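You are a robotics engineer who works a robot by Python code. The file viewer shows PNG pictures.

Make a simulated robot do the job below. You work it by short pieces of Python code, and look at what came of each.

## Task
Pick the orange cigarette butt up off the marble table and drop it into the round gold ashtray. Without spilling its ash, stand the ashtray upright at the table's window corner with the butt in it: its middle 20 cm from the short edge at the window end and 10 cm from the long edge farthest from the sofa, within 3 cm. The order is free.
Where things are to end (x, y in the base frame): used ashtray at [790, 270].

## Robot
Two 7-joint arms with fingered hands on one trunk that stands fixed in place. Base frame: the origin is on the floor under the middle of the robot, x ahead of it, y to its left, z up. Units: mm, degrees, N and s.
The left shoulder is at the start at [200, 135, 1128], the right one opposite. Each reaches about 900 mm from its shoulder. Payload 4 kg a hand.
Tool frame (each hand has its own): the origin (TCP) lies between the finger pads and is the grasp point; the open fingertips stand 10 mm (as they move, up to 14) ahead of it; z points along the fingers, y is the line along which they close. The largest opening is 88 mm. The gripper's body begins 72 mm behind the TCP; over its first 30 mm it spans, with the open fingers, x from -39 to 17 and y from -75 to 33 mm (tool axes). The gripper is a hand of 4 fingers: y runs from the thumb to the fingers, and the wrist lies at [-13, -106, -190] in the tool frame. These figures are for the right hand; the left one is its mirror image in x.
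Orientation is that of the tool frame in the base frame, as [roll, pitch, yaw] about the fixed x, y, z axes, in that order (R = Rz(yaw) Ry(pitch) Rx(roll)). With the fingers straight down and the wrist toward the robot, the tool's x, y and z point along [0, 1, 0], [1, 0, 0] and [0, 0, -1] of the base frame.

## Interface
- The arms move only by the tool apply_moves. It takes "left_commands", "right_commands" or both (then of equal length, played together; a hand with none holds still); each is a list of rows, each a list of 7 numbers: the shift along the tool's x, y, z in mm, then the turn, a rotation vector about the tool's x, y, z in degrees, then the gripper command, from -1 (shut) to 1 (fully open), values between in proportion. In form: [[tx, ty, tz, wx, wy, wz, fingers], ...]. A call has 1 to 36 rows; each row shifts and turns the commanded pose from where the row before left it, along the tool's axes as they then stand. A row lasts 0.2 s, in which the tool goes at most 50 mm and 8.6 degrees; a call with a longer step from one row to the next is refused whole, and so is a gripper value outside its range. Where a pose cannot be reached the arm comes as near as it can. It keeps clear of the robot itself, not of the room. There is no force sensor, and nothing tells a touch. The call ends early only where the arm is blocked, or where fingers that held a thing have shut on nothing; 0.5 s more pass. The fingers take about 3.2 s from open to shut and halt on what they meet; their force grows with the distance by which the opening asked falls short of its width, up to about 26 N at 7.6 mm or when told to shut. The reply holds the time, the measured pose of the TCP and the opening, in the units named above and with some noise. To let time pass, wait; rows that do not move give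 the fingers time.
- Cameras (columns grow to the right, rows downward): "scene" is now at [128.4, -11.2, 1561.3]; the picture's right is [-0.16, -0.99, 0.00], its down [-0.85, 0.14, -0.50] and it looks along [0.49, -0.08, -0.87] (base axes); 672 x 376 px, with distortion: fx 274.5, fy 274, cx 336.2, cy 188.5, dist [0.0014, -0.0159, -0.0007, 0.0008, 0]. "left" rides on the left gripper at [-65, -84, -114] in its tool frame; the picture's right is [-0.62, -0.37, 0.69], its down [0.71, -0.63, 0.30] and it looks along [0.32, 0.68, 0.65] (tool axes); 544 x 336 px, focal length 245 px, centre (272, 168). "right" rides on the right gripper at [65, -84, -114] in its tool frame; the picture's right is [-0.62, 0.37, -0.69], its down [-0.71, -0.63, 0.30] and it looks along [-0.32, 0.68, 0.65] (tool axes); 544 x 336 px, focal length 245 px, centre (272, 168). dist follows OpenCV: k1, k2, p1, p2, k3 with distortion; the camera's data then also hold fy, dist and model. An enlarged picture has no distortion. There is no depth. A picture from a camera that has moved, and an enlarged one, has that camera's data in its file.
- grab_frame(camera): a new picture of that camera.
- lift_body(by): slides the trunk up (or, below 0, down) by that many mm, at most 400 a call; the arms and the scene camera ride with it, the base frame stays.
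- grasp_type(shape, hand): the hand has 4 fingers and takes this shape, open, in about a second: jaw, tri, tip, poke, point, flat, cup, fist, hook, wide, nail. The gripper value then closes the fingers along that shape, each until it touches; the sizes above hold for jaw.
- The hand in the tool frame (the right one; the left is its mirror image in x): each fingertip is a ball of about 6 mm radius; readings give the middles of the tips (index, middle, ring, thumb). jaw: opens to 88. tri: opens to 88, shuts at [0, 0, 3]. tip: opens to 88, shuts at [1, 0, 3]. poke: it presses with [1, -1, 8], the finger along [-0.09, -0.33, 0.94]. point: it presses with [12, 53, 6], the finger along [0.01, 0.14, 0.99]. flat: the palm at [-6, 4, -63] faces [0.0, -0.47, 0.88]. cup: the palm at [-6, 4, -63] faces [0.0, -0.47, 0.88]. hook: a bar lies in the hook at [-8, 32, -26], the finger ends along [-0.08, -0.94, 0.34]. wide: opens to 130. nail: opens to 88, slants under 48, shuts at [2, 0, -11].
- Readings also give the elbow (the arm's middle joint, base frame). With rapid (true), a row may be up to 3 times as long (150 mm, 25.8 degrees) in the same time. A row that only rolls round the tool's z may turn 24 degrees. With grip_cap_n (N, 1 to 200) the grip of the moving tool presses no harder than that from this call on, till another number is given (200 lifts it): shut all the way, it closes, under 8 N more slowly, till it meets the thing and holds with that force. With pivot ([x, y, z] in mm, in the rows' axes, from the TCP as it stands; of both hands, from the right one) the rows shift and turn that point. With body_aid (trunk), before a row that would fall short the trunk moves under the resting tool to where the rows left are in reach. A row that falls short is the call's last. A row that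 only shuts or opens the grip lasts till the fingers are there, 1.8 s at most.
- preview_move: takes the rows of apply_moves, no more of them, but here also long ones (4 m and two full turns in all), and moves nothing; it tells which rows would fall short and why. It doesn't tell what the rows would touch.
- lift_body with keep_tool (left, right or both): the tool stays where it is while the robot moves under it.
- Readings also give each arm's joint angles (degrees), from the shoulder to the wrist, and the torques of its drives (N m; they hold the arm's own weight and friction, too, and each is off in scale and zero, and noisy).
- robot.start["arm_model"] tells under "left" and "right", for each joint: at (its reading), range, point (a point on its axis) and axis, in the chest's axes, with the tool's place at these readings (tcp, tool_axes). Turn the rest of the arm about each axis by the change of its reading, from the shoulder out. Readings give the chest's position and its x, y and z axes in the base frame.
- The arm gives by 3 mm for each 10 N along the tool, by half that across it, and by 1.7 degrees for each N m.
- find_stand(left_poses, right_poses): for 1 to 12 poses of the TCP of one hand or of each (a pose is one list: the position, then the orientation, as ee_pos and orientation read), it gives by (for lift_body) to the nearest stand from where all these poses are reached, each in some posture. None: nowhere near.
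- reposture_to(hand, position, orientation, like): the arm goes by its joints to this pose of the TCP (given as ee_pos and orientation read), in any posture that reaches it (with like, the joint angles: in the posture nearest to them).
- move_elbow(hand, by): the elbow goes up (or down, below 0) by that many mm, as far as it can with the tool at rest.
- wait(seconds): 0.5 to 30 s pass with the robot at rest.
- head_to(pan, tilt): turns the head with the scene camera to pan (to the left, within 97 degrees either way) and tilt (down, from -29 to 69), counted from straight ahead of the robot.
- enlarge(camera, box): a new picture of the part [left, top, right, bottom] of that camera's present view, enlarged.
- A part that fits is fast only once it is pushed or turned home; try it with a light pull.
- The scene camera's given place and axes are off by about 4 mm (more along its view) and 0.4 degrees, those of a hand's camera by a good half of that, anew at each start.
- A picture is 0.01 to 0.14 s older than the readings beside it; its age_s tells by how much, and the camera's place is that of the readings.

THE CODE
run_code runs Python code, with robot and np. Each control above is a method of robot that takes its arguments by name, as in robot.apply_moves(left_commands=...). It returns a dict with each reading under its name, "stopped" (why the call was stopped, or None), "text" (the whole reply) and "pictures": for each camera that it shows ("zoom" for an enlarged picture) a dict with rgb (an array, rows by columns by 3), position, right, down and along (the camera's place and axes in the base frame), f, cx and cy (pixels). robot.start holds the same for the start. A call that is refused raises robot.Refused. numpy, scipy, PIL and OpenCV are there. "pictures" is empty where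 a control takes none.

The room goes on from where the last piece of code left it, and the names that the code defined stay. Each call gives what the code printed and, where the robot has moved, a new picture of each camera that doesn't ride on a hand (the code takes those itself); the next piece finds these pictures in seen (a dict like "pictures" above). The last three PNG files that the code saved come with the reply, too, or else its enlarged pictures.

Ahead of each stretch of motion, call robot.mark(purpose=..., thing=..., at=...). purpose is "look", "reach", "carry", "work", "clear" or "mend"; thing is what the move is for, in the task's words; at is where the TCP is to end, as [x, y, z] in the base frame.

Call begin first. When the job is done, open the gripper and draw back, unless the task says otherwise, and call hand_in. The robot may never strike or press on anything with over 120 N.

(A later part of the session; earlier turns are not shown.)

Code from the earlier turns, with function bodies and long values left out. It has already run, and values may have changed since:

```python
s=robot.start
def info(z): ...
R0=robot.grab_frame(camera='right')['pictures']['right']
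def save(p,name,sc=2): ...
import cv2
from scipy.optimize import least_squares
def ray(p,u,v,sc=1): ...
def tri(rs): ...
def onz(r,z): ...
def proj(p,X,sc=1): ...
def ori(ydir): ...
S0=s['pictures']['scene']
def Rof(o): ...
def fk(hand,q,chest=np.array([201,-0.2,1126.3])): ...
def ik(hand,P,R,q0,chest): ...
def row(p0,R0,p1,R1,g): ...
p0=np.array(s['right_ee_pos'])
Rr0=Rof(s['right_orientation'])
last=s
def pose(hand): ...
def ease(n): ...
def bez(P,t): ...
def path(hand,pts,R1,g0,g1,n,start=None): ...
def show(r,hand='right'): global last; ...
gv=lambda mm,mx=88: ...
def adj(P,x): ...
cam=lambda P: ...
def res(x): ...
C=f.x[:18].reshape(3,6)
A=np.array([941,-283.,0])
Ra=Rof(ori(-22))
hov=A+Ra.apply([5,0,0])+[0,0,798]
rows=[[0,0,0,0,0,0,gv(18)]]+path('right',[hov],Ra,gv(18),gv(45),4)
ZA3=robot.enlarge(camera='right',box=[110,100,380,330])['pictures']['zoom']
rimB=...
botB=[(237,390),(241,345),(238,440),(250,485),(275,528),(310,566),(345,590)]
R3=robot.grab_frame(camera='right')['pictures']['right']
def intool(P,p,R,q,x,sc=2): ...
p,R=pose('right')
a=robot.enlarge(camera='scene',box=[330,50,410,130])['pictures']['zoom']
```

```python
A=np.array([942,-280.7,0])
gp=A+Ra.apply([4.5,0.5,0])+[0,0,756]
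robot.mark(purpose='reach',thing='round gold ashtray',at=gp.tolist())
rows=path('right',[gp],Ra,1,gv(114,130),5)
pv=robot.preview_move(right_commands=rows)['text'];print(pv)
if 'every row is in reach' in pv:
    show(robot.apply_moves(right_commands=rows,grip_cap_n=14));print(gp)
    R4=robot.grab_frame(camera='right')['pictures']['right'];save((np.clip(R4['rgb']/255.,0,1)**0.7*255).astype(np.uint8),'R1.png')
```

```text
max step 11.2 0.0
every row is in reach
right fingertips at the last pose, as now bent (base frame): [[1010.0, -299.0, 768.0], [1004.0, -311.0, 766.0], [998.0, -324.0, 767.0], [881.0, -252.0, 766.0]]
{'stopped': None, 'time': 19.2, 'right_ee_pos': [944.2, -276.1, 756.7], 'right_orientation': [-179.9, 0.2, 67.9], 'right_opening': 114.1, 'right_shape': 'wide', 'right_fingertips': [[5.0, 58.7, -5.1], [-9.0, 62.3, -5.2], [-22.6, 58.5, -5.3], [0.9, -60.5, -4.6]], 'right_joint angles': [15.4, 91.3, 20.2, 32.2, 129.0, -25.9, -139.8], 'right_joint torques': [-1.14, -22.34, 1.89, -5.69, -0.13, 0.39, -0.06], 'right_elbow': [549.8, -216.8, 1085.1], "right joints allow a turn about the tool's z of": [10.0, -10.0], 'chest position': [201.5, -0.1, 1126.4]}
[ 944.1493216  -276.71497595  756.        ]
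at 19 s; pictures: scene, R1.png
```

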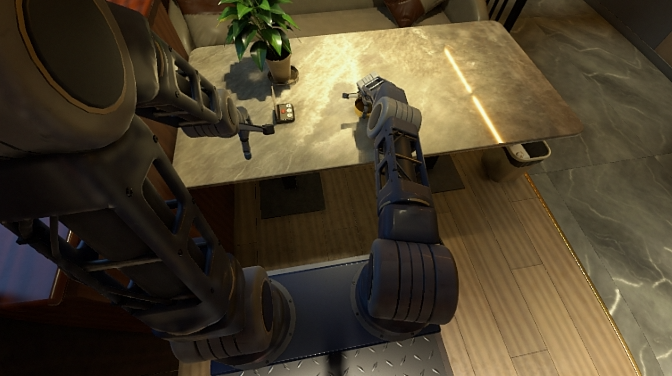

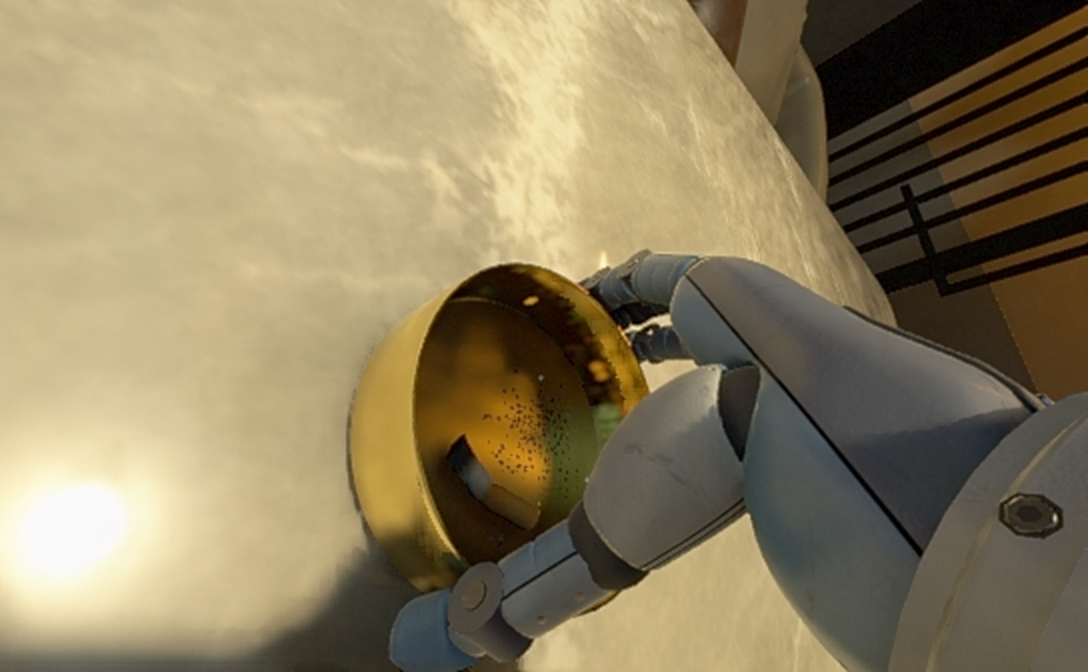

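```python
show(robot.apply_moves(right_commands=[[0,0,0,0,0,0,-1]],grip_cap_n=14))
R5=robot.grab_frame(camera='right')['pictures']['right'];save((np.clip(R5['rgb']/255.,0,1)**0.7*255).astype(np.uint8),'R1.png')
pg,Rgr=pose('right')
```

```text
{'stopped': None, 'time': 20.8, 'right_ee_pos': [944.0, -276.9, 757.1], 'right_orientation': [-180.0, 0.1, 67.9], 'right_opening': 101.0, 'right_shape': 'wide', 'right_fingertips': [[4.6, 55.5, -2.2], [-9.1, 54.2, 0.9], [-23.7, 52.6, 0.0], [1.8, -54.9, -1.8]], 'right_joint angles': [15.4, 91.2, 20.2, 32.3, 128.9, -25.8, -139.7], 'right_joint torques': [-0.24, -21.84, 1.7, -4.78, -0.09, 0.51, -0.04], 'right_elbow': [553.0, -217.8, 1084.7], "right joints allow a turn about the tool's z of": [10.0, -10.0], 'chest position': [201.4, 0.0, 1126.5]}
at 21 s; pictures: scene, R1.png
```

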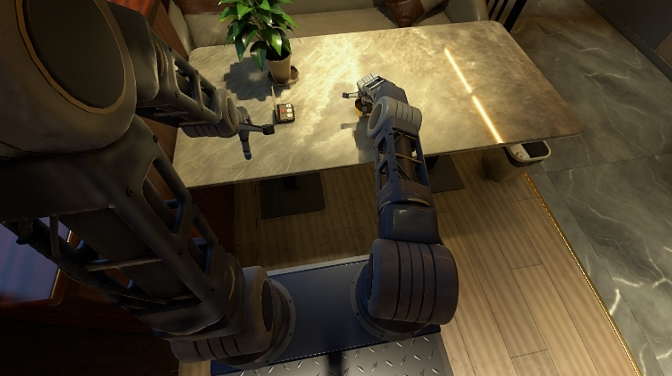

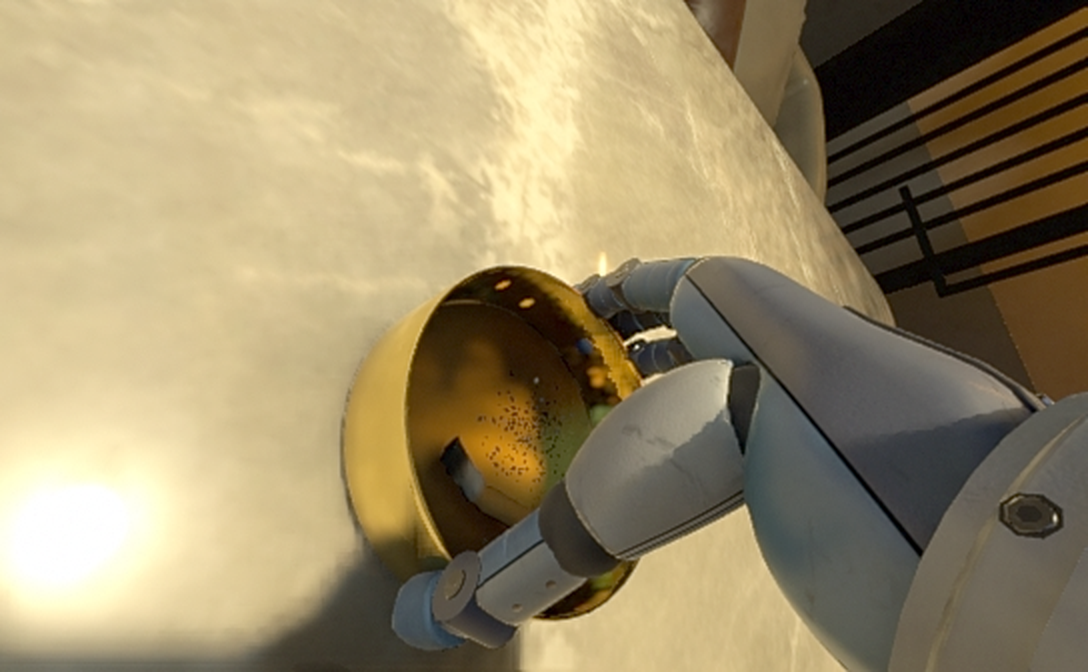

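```python
print('wall foot',onz(ray(S0,468,440,2),0).round())
for q in [(104,600),(140,470)]:
    print([onz(ray(S0,*q,2),z).round() for z in (850,950,1050)])
p,R=pose('right')
up=p+[-4,2,35]
rows=path('right',[p+[0,0,20],up],R,-1,-1,8)
lp=np.array([570,280,1150.])
lrows=path('left',[lp],Rof(ori(22)),1,1,8)
Rt=Rof(ori(14));T=np.array([790,270,0.])+Rt.apply([2,0,0])
full=rows+path('right',[[790,-170,795],[770,50,795],T+[0,0,785]],Rt,-1,-1,24,start=(up,R))
pv=robot.preview_move(right_commands=full,left_commands=lrows+[[0,0,0,0,0,0,1]]*24)['text'];print(pv)
if 'every row is in reach' in pv:
    robot.mark(purpose='carry',thing='round gold ashtray',at=(T+[0,0,757]).tolist())
    show(robot.apply_moves(right_commands=rows,left_commands=lrows));show(last,'left')
    R6=robot.grab_frame(camera='right')['pictures']['right'];save((np.clip(R6['rgb']/255.,0,1)**0.7*255).astype(np.uint8),'R1.png')
```

```text
wall foot [903. 502.   0.]
[array([334., 671., 850.]), array([305., 575., 950.]), array([ 276.,  479., 1050.])]
[array([508., 675., 850.]), array([454., 578., 950.]), array([ 401.,  482., 1050.])]
max step 5.9 0.0
max step 30.9 3.6
max step 33.2 2.0
every row is in reach
left fingertips at the last pose, as now bent (base frame): [[616.0, 294.0, 1149.0], [611.0, 307.0, 1148.0], [606.0, 320.0, 1151.0], [522.0, 261.0, 1149.0]]
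right fingertips at the last pose, as now bent (base frame): [[843.0, 290.0, 789.0], [845.0, 275.0, 785.0], [846.0, 260.0, 786.0], [737.0, 259.0, 789.0]]
{'stopped': None, 'time': 23.8, 'right_ee_pos': [941.3, -274.5, 790.1], 'right_orientation': [-179.8, 0.1, 67.9], 'right_opening': 96.9, 'right_shape': 'wide', 'right_fingertips': [[5.9, 54.9, -0.7], [-8.7, 52.1, 1.6], [-22.9, 50.0, 0.8], [0.7, -56.2, -2.2]], 'right_joint angles': [16.2, 84.4, 18.8, 41.1, 127.4, -24.9, -135.6], 'right_joint torques': [-0.45, -23.4, 1.85, -6.06, -0.18, 0.54, -0.01], 'right_elbow': [549.7, -222.2, 1128.1], "right joints allow a turn about the tool's z of": [30.0, -20.0], 'chest position': [201.4, 0.0, 1126.2]}
{'stopped': None, 'time': 23.8, 'left_ee_pos': [568.9, 280.7, 1150.5], 'left_orientation': [179.8, 0.1, 112.0], 'left_opening': 87.6, 'left_shape': 'jaw', 'left_fingertips': [[-5.4, 49.7, 2.3], [9.1, 50.5, 3.1], [23.3, 50.3, 0.1], [0.4, -50.2, 0.7]], 'left_joint angles': [28.7, -5.4, 4.4, 129.6, 5.7, 18.6, -6.9], 'left_joint torques': [-0.34, -6.58, 0.18, -5.81, 0.09, -0.53, 0.01], 'left_elbow': [205.8, 132.3, 1488.2], "left joints allow a turn about the tool's z of": [0.0, 0.0], 'chest position': [201.4, 0.0, 1126.2]}
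at 24 s; pictures: scene, R1.png
```

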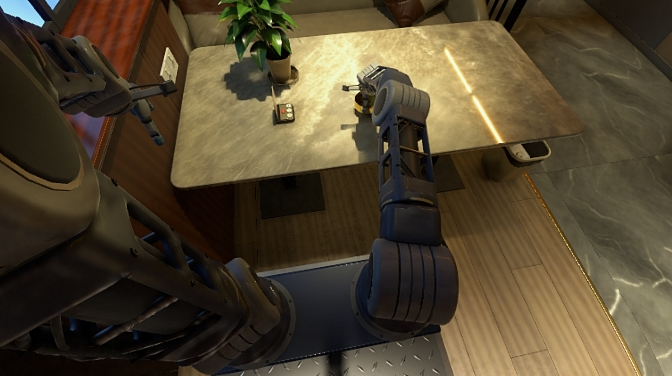

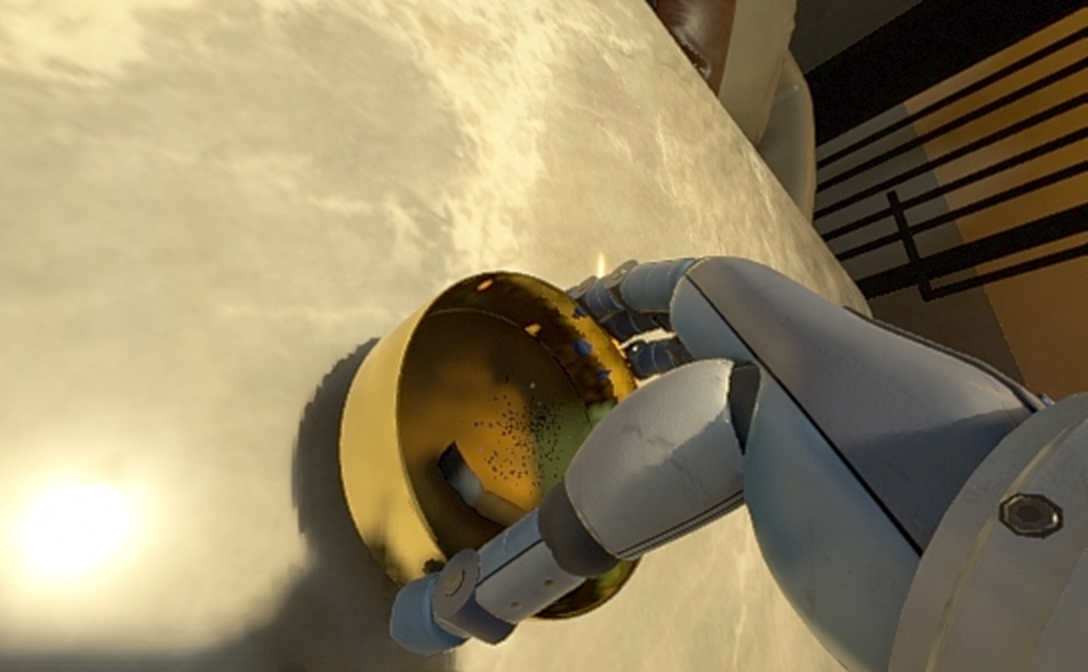

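```python
ZA4=robot.enlarge(camera='right',box=[140,115,380,325])['pictures']['zoom'];save((np.clip(ZA4['rgb']/255.,0,1)**0.7*255).astype(np.uint8),'ZA.png')
ZC=robot.enlarge(camera='scene',box=[150,100,310,200])['pictures']['zoom'];save((np.clip(ZC['rgb']/255.,0,1)**0.7*255).astype(np.uint8),'ZC.png')
p,R=pose('right')
def fitcup(P,p,R,rim,bot,sc=2):
    def r(x):
        n=np.array([x[3],x[4],1]);n/=np.linalg.norm(n);e=[]
        for pts,c in((rim,x[:3]),(bot,x[:3]+32*n)):
            for q in pts:
                o,d=ray(P,*q,sc);o=R.inv().apply(o-p);d=R.inv().apply(d)
                X=o+d*((c-o)@n)/(d@n);e.append(np.linalg.norm(X-c)-50)
        return e
    g=least_squares(r,[0,0,-16,0,0]);return g.x[:3].round(1),np.degrees(g.x[3:]).round(1),np.abs(g.fun).max().round(1)
print(fitcup(R5,pg,Rgr,[(406,400),(415,345),(440,298),(475,272),(508,265),(550,274),(590,305),(620,343),(640,380),(412,465),(430,525),(550,619),(590,612),(620,587)],[(345,450),(350,400),(352,495),(368,540)]))
print(fitcup(R6,p,R,[(396,410),(405,355),(430,307),(465,279),(500,271),(545,280),(585,312),(615,348),(634,385),(403,475),(425,535),(550,618),(590,611),(620,587)],[(340,450),(346,400),(348,498),(366,545)]))
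```

```text
(array([ -2.8,   0.9, -16.2]), array([-0.2, -0.8]), np.float64(0.6))
(array([ -3.1,   0.9, -11.9]), array([-1.6, -1.4]), np.float64(1.0))
at 24 s; pictures: ZA.png, ZC.png
```

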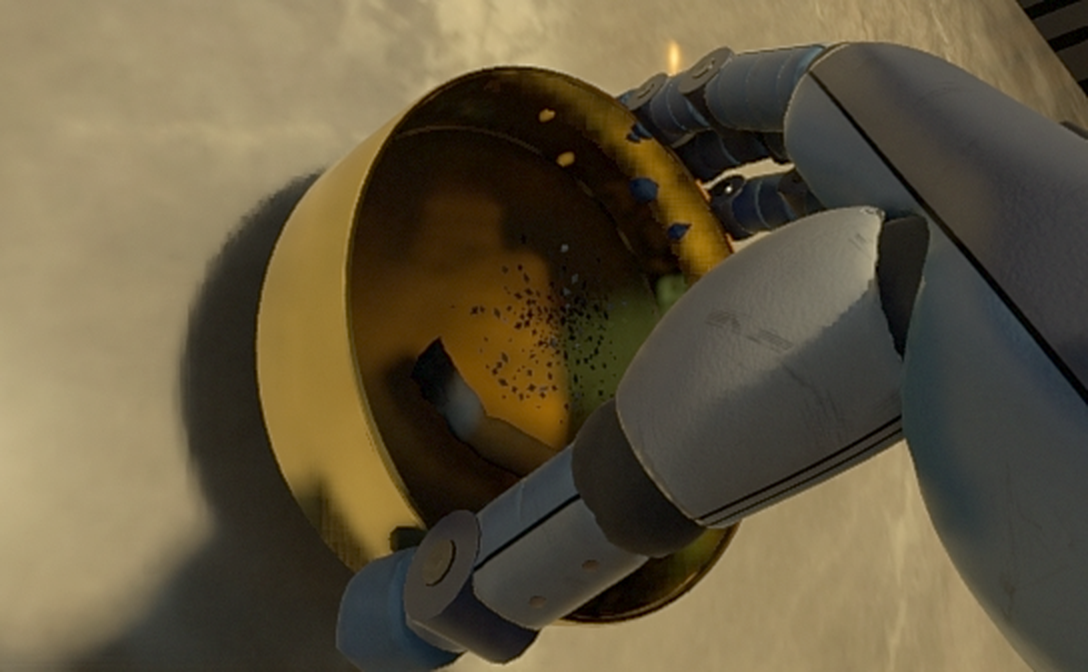

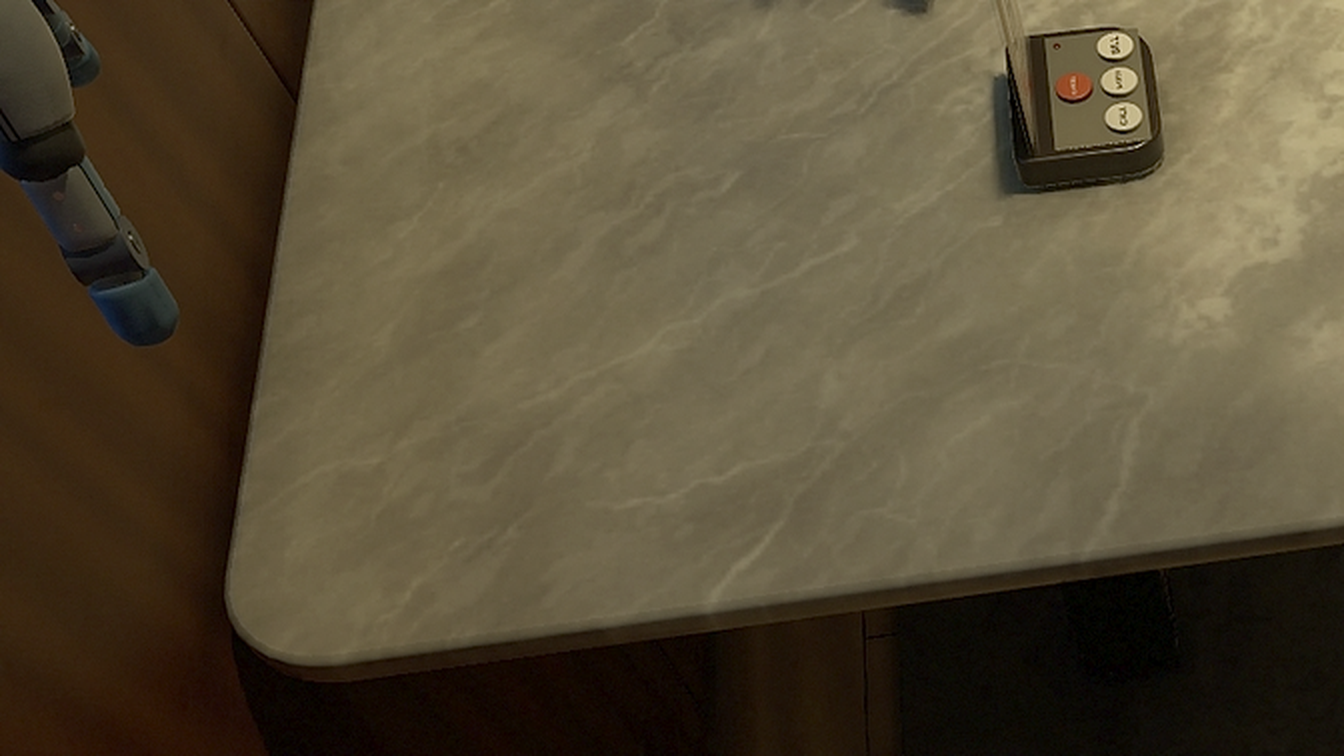

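```python
import time
for q in [(314,2),(232,530),(400,661),(1300,535)]: print(onz(ray(adj(ZC,C[0]),*q,2),740).round())
time.sleep(0.7)
r=robot.enlarge(camera='right',box=[140,115,380,325]);ZA5=r['pictures']['zoom'];print(r['text'][:300])
g0=cv2.cvtColor(ZA4['rgb'],cv2.COLOR_RGB2GRAY);g1=cv2.cvtColor(ZA5['rgb'],cv2.COLOR_RGB2GRAY)
pts=np.float32([[218,172],[265,160],[273,58],[250,190],[130,170],[255,34],[218,282]])
q,st,_=cv2.calcOpticalFlowPyrLK(g0,g1,pts,None);print((q-pts).round(2))
save((np.clip(ZA5['rgb']/255.,0,1)**0.7*255).astype(np.uint8),'ZA.png')
print(fitcup(ZA4,p,R,[(347,290),(357,205),(390,135),(450,82),(515,66),(580,83),(640,130),(690,185),(728,250),(360,380),(400,480),(590,624),(660,611),(710,570)],[(257,350),(268,270),(270,435),(305,515)]))
```

```text
[1127.  475.  740.]
[765. 474. 740.]
[677. 389. 740.]
[678. -28. 740.]
1.60 times; it has an f, cx and cy of its own
[[ 0.   -0.02]
 [-0.01 -0.  ]
 [-0.01  0.01]
 [ 0.01  0.  ]
 [ 0.    0.09]
 [ 0.06 -0.01]
 [-0.01 -0.  ]]
(array([ -3. ,   1.1, -12.4]), array([-2.9, -3.3]), np.float64(1.0))
at 24 s; pictures: ZA.png
```

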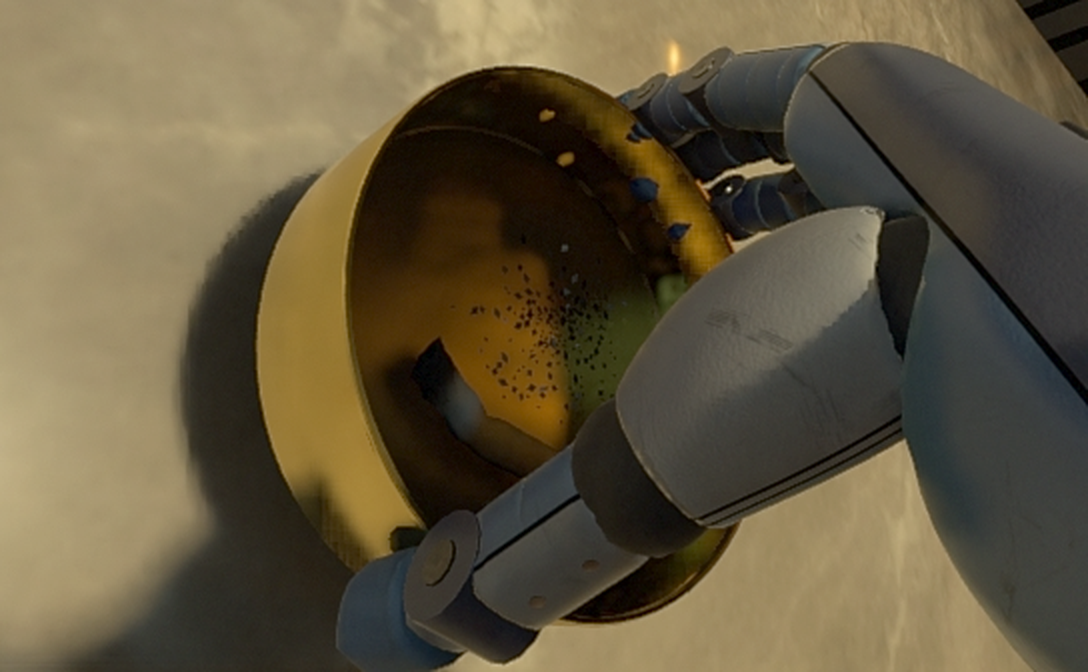

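```python
T=np.array([788,271,0.])+Rt.apply([3,-1,0])
rows=path('right',[[800,-180,796],[760,40,800],T+[-3,-30,796],T+[0,0,773]],Rt,-1,-1,26)
pv=robot.preview_move(right_commands=rows+[[0,0,13,0,0,0,-1]])['text'];print(pv)
if 'every row is in reach' in pv:
    robot.mark(purpose='carry',thing='round gold ashtray',at=(T+[0,0,760]).tolist())
    show(robot.apply_moves(right_commands=rows));print(T)
    ZA6=robot.enlarge(camera='right',box=[140,115,380,325])['pictures']['zoom'];save((np.clip(ZA6['rgb']/255.,0,1)**0.7*255).astype(np.uint8),'ZA.png')
    L2=robot.grab_frame(camera='left')['pictures']['left'];save(L2,'L1.png')
```

```text
max step 36.3 1.8
every row is in reach
right fingertips at the last pose, as now bent (base frame): [[837.0, 292.0, 763.0], [839.0, 277.0, 760.0], [840.0, 262.0, 762.0], [731.0, 260.0, 764.0]]
{'stopped': None, 'time': 30.1, 'right_ee_pos': [785.5, 271.9, 776.1], 'right_orientation': [-179.8, 0.0, 103.8], 'right_opening': 98.7, 'right_shape': 'wide', 'right_fingertips': [[5.9, 54.9, -0.7], [-8.7, 52.1, 1.6], [-23.0, 50.6, 0.7], [0.8, -55.0, -0.9]], 'right_joint angles': [-39.3, 77.7, -4.4, 58.0, 133.9, -15.1, -112.3], 'right_joint torques': [-0.41, -22.52, -0.17, -5.77, -0.22, 0.24, -0.04], 'right_elbow': [480.1, 90.8, 1170.0], "right joints allow a turn about the tool's z of": [40.0, -30.0], 'chest position': [202.8, 0.5, 1127.7]}
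[ 7.86303939e+02  2.73668965e+02 -1.22464680e-16]
at 30 s; pictures: scene, ZA.png, L1.png
```

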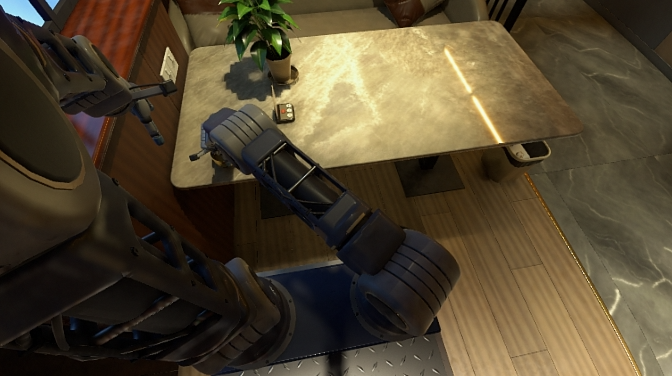

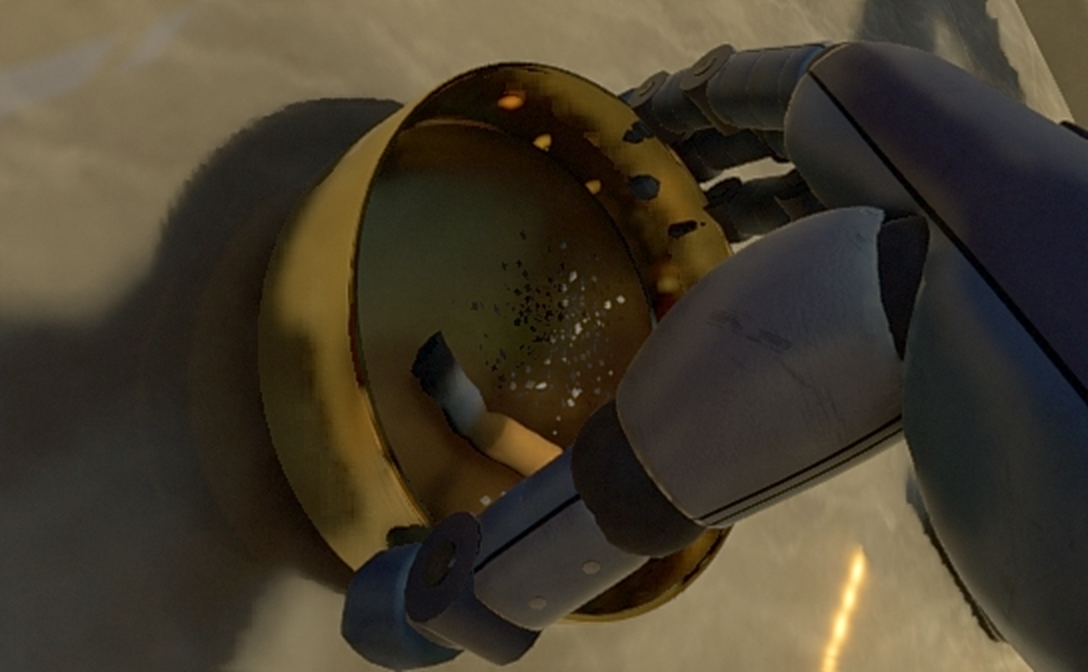

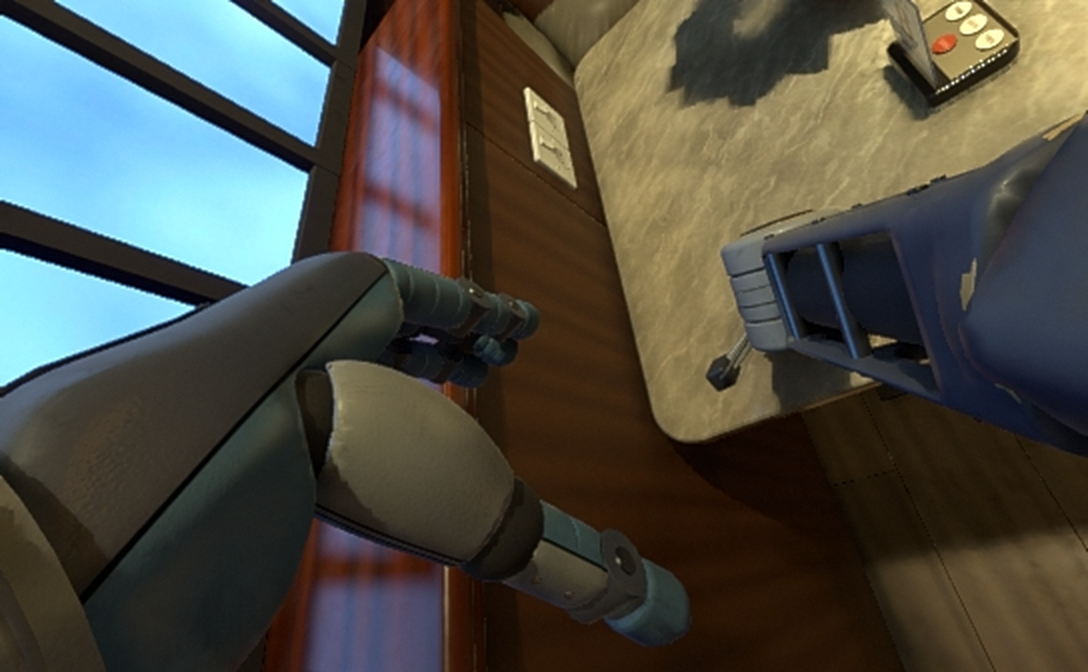

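```python
for q in [(607,225),(648,390),(720,436),(870,388)]: print(onz(ray(L2,*q,2),739).round())
show(robot.apply_moves(right_commands=[[0,0,d,0,0,0,-1] for d in (5,5,3.5,2.5,1.5)]))
ZA7=robot.enlarge(camera='right',box=[140,115,380,325])['pictures']['zoom'];save((np.clip(ZA7['rgb']/255.,0,1)**0.7*255).astype(np.uint8),'ZA.png')
```

```text
[1059.  476.  739.]
[767. 473. 739.]
[681. 399. 739.]
[678. 246. 739.]
{'stopped': None, 'time': 31.2, 'right_ee_pos': [786.3, 272.4, 758.7], 'right_orientation': [-179.9, -0.1, 103.8], 'right_opening': 98.7, 'right_shape': 'wide', 'right_fingertips': [[4.8, 54.7, -1.1], [-8.7, 52.1, 1.6], [-23.1, 51.0, 0.3], [0.8, -55.0, -0.9]], 'right_joint angles': [-39.6, 79.8, -5.0, 56.3, 133.3, -14.5, -110.9], 'right_joint torques': [-1.07, -20.74, -0.31, -4.6, -0.18, 0.39, -0.01], 'right_elbow': [479.4, 93.9, 1155.9], "right joints allow a turn about the tool's z of": [40.0, -30.0], 'chest position': [202.6, 0.4, 1127.8]}
at 32 s; pictures: scene, ZA.png
```

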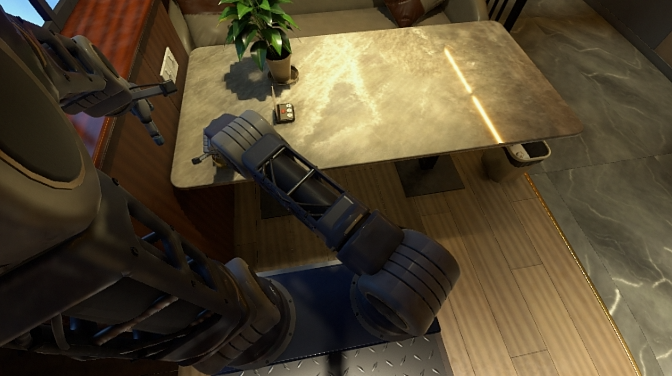

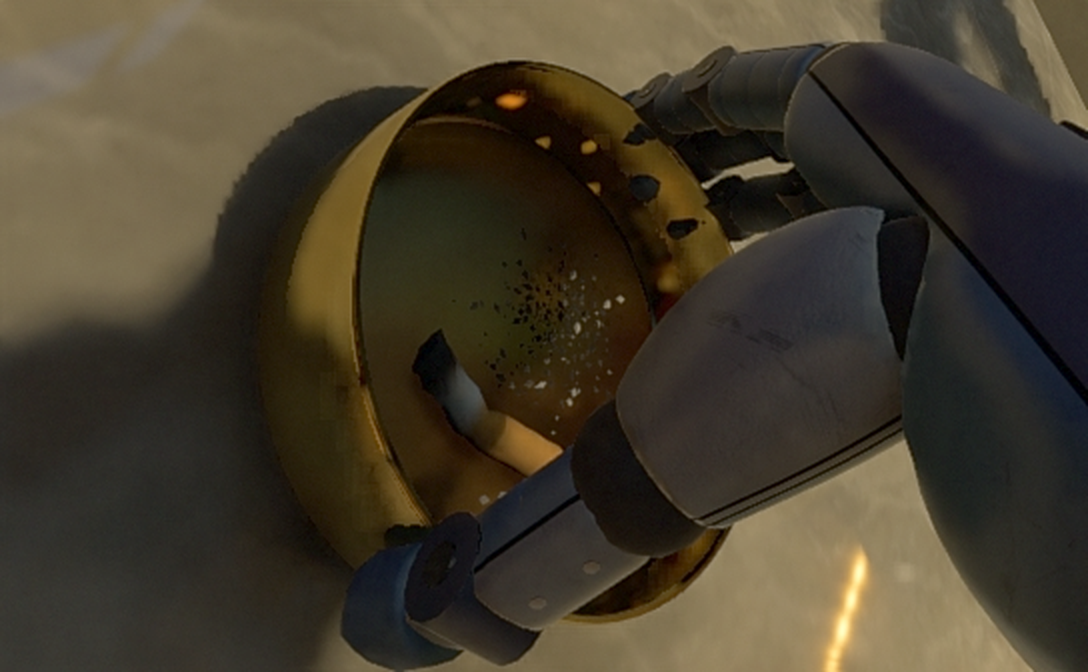

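```python
p,R=pose('right')
end=np.array([720,20,930.])
robot.mark(purpose='clear',thing='round gold ashtray',at=end.tolist())
upr=[[0,0,-d,0,0,0,1] for d in (6,12,18)]
rows=[[0,0,0,0,0,0,gv(124,130)]]+upr+path('right',[p+[0,0,130],end],Rof(ori(-5)),1,1,11,start=(p+R.apply([0,0,-36]),R))
pv=robot.preview_move(right_commands=rows)['text'];print(pv)
if 'every row is in reach' in pv:
    show(robot.apply_moves(right_commands=rows))
    ZC2=robot.enlarge(camera='scene',box=[150,100,310,200])['pictures']['zoom'];save((np.clip(ZC2['rgb']/255.,0,1)**0.7*255).astype(np.uint8),'ZC.png')
    L3=robot.enlarge(camera='left',box=[290,100,480,230])['pictures']['zoom'];save(L3,'L1.png')
    a=robot.enlarge(camera='scene',box=[190,70,420,190])['pictures']['zoom'];save(a,'a.png')
```

```text
max step 43.1 2.3
every row is in reach
right fingertips at the last pose, as now bent (base frame): [[775.0, 20.0, 930.0], [772.0, 6.0, 927.0], [768.0, -7.0, 929.0], [665.0, 25.0, 929.0]]
{'stopped': None, 'time': 35.9, 'right_ee_pos': [717.9, 18.1, 928.5], 'right_orientation': [179.8, 0.2, 85.3], 'right_opening': 130.0, 'right_shape': 'wide', 'right_fingertips': [[4.8, 71.2, -13.6], [-9.1, 71.3, -10.8], [-22.7, 71.2, -14.2], [0.1, -70.5, -12.7]], 'right_joint angles': [-48.1, 45.3, -36.4, 113.5, 135.9, 8.2, -101.7], 'right_joint torques': [-0.22, -14.96, -2.78, -3.79, -0.04, 0.11, 0.04], 'right_elbow': [401.4, 55.7, 1361.6], "right joints allow a turn about the tool's z of": [320.0, -230.0], 'chest position': [202.6, 0.4, 1128.1]}
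at 36 s; pictures: scene, ZC.png, L1.png, a.png
```

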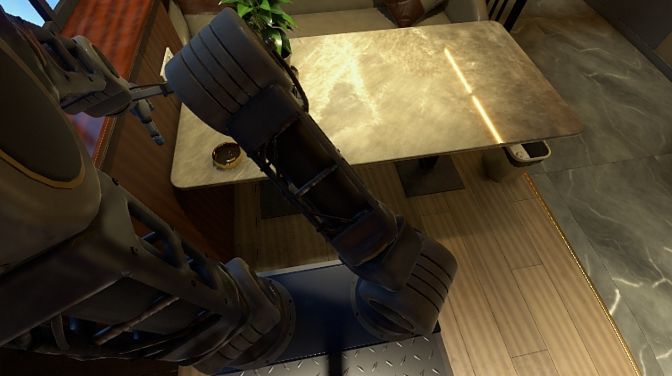

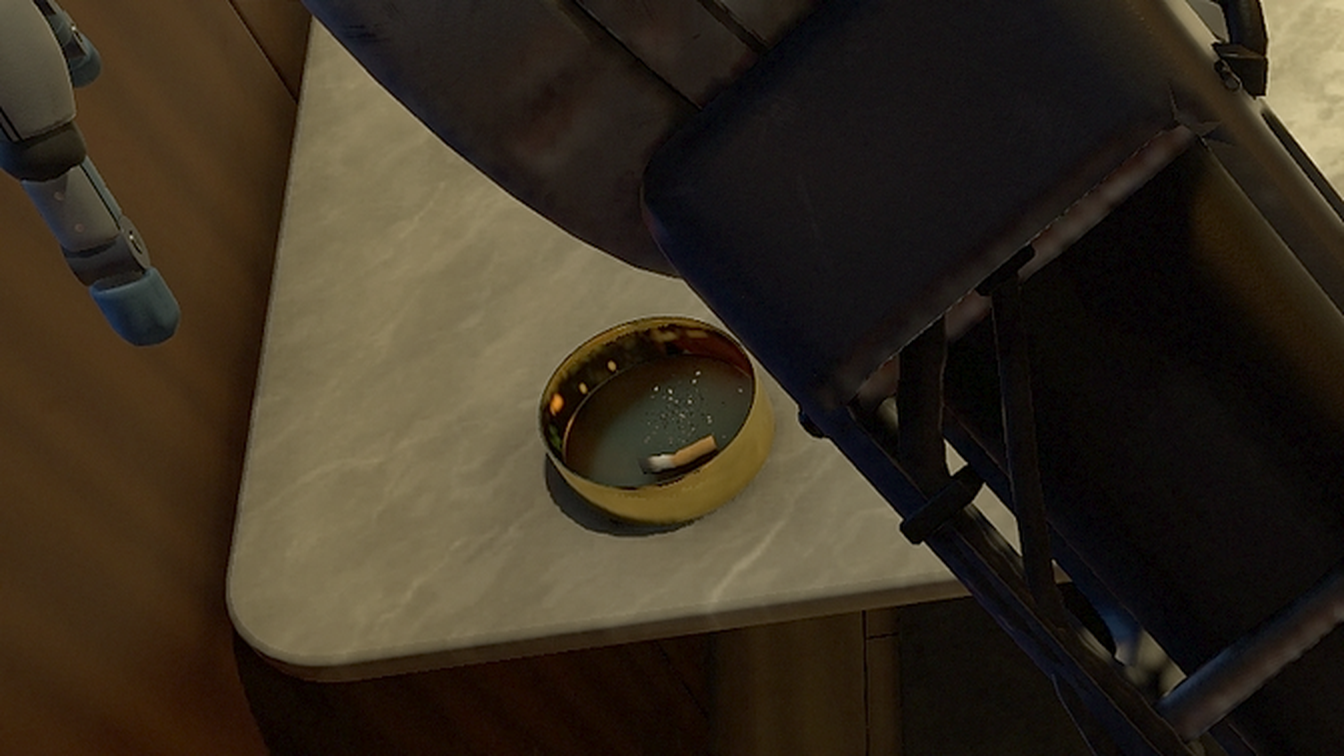

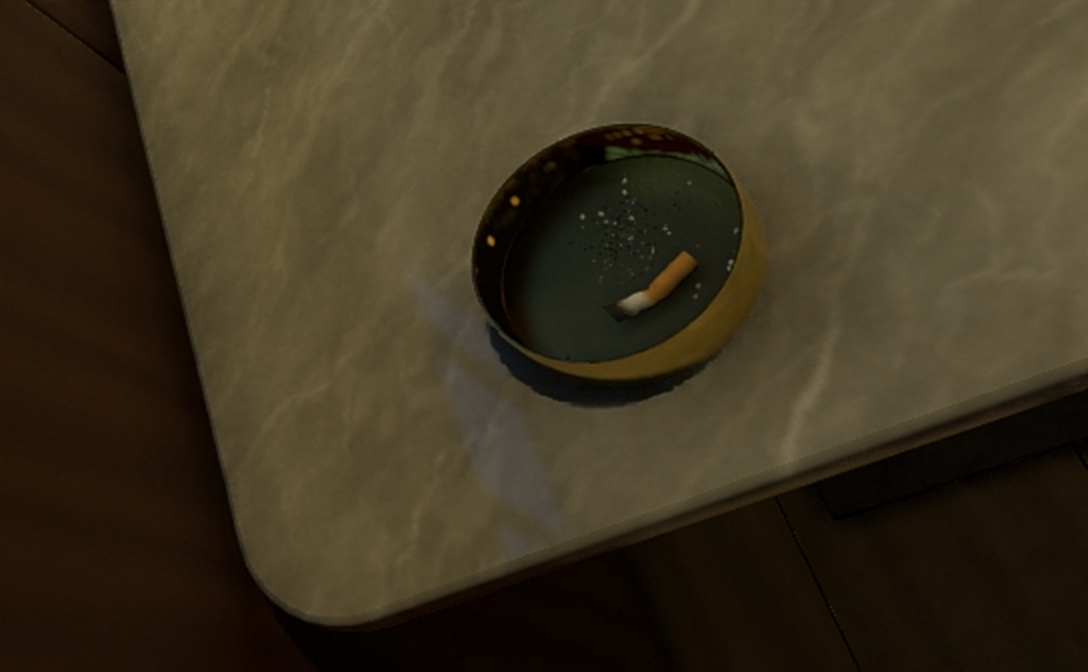

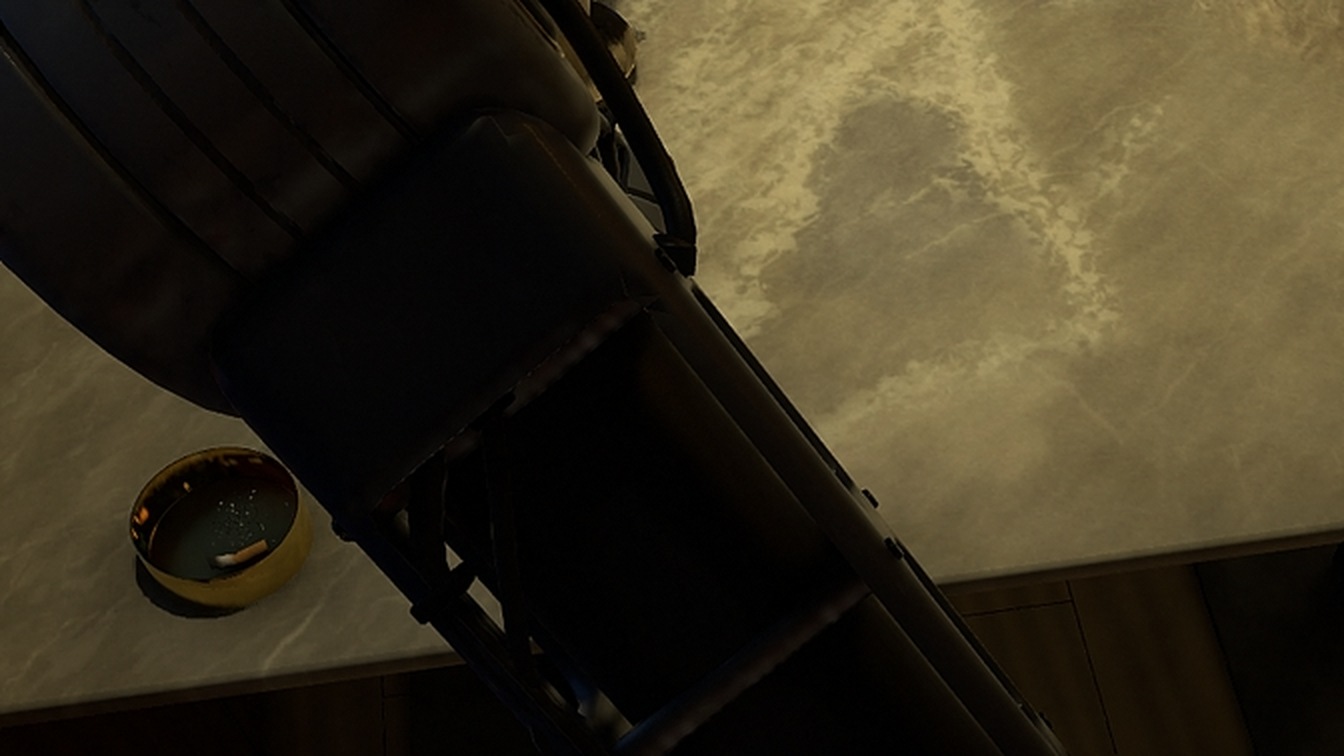

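```python
for P,rim,se,le in((L3,[(472,265),(500,190),(560,141),(635,124),(705,148),(743,220),(715,300),(660,347),(585,364),(510,337)],(195,360),(650,533)),(ZC2,[(539,420),(570,355),(655,317),(730,335),(757,383),(720,452),(635,489),(565,467)],(243,450),(660,623))):
    X=np.array([onz(ray(P,*q,2),773)[:2] for q in rim])
    g=least_squares(lambda x:np.linalg.norm(X-x[:2],axis=1)-x[2],[790,270,50]).x
    print(g.round(1),'short edge',round(onz(ray(P,*se,2),739)[1]-g[1]),'long edge',round(g[0]-onz(ray(P,*le,2),737)[0]))
save(robot.grab_frame(camera='left')['pictures']['left'],'L1.png');save(robot.grab_frame(camera='right')['pictures']['right'],'R1.png')
```

```text
[784.9 268.3  50.6] short edge 206 long edge 105
[789.3 280.6  51. ] short edge 208 long edge 104
at 36 s; pictures: L1.png, R1.png
```

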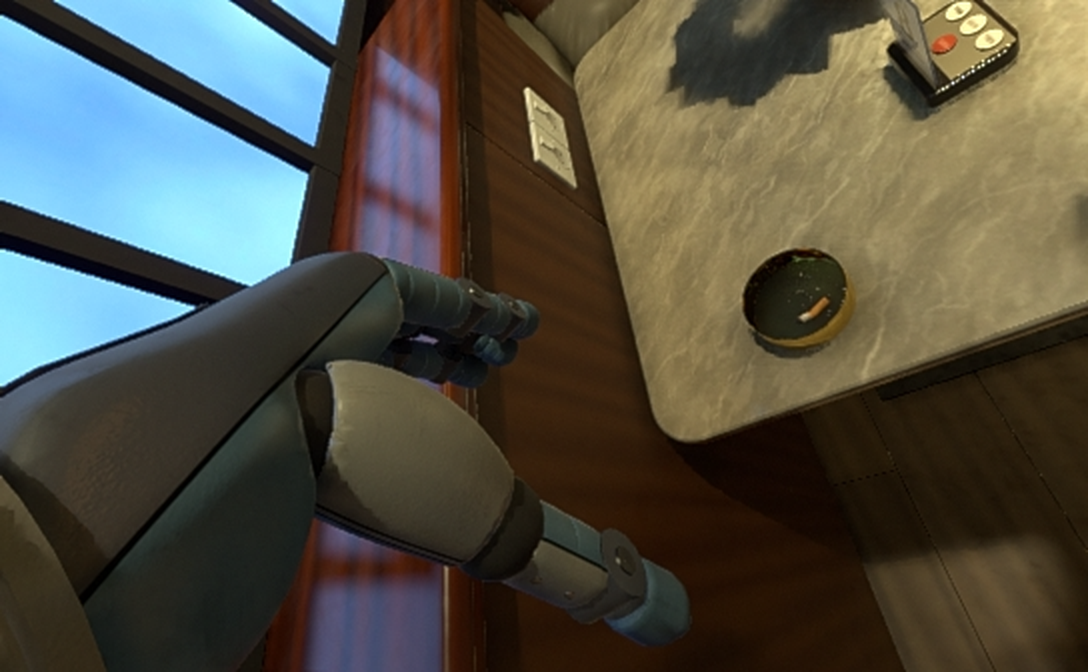

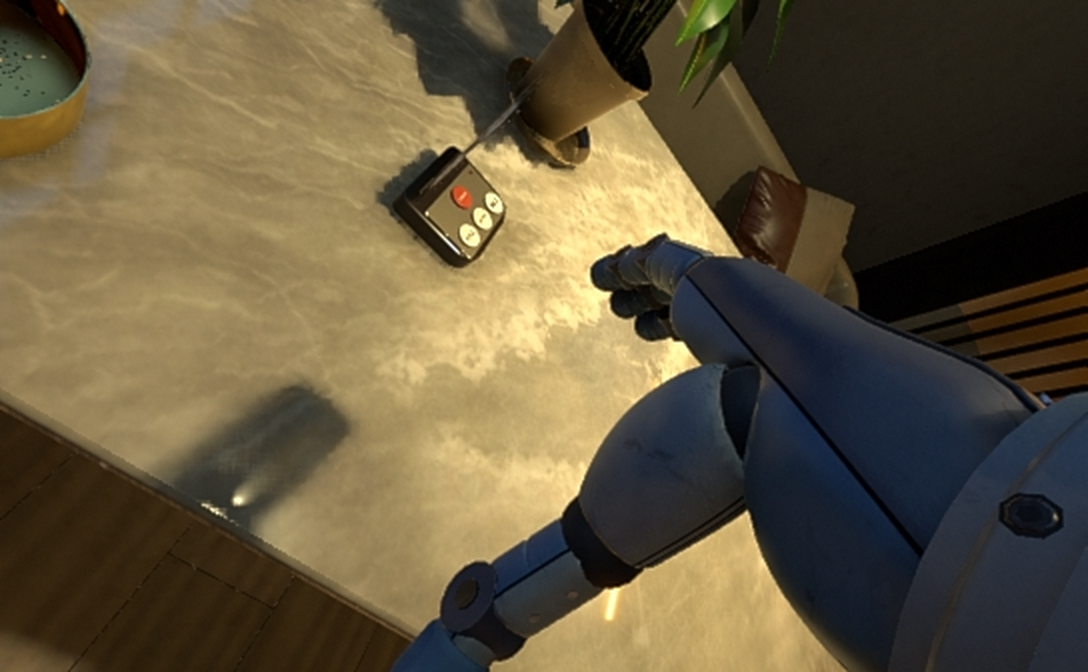

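Request:
hand_in()

```text
Handed in.
```

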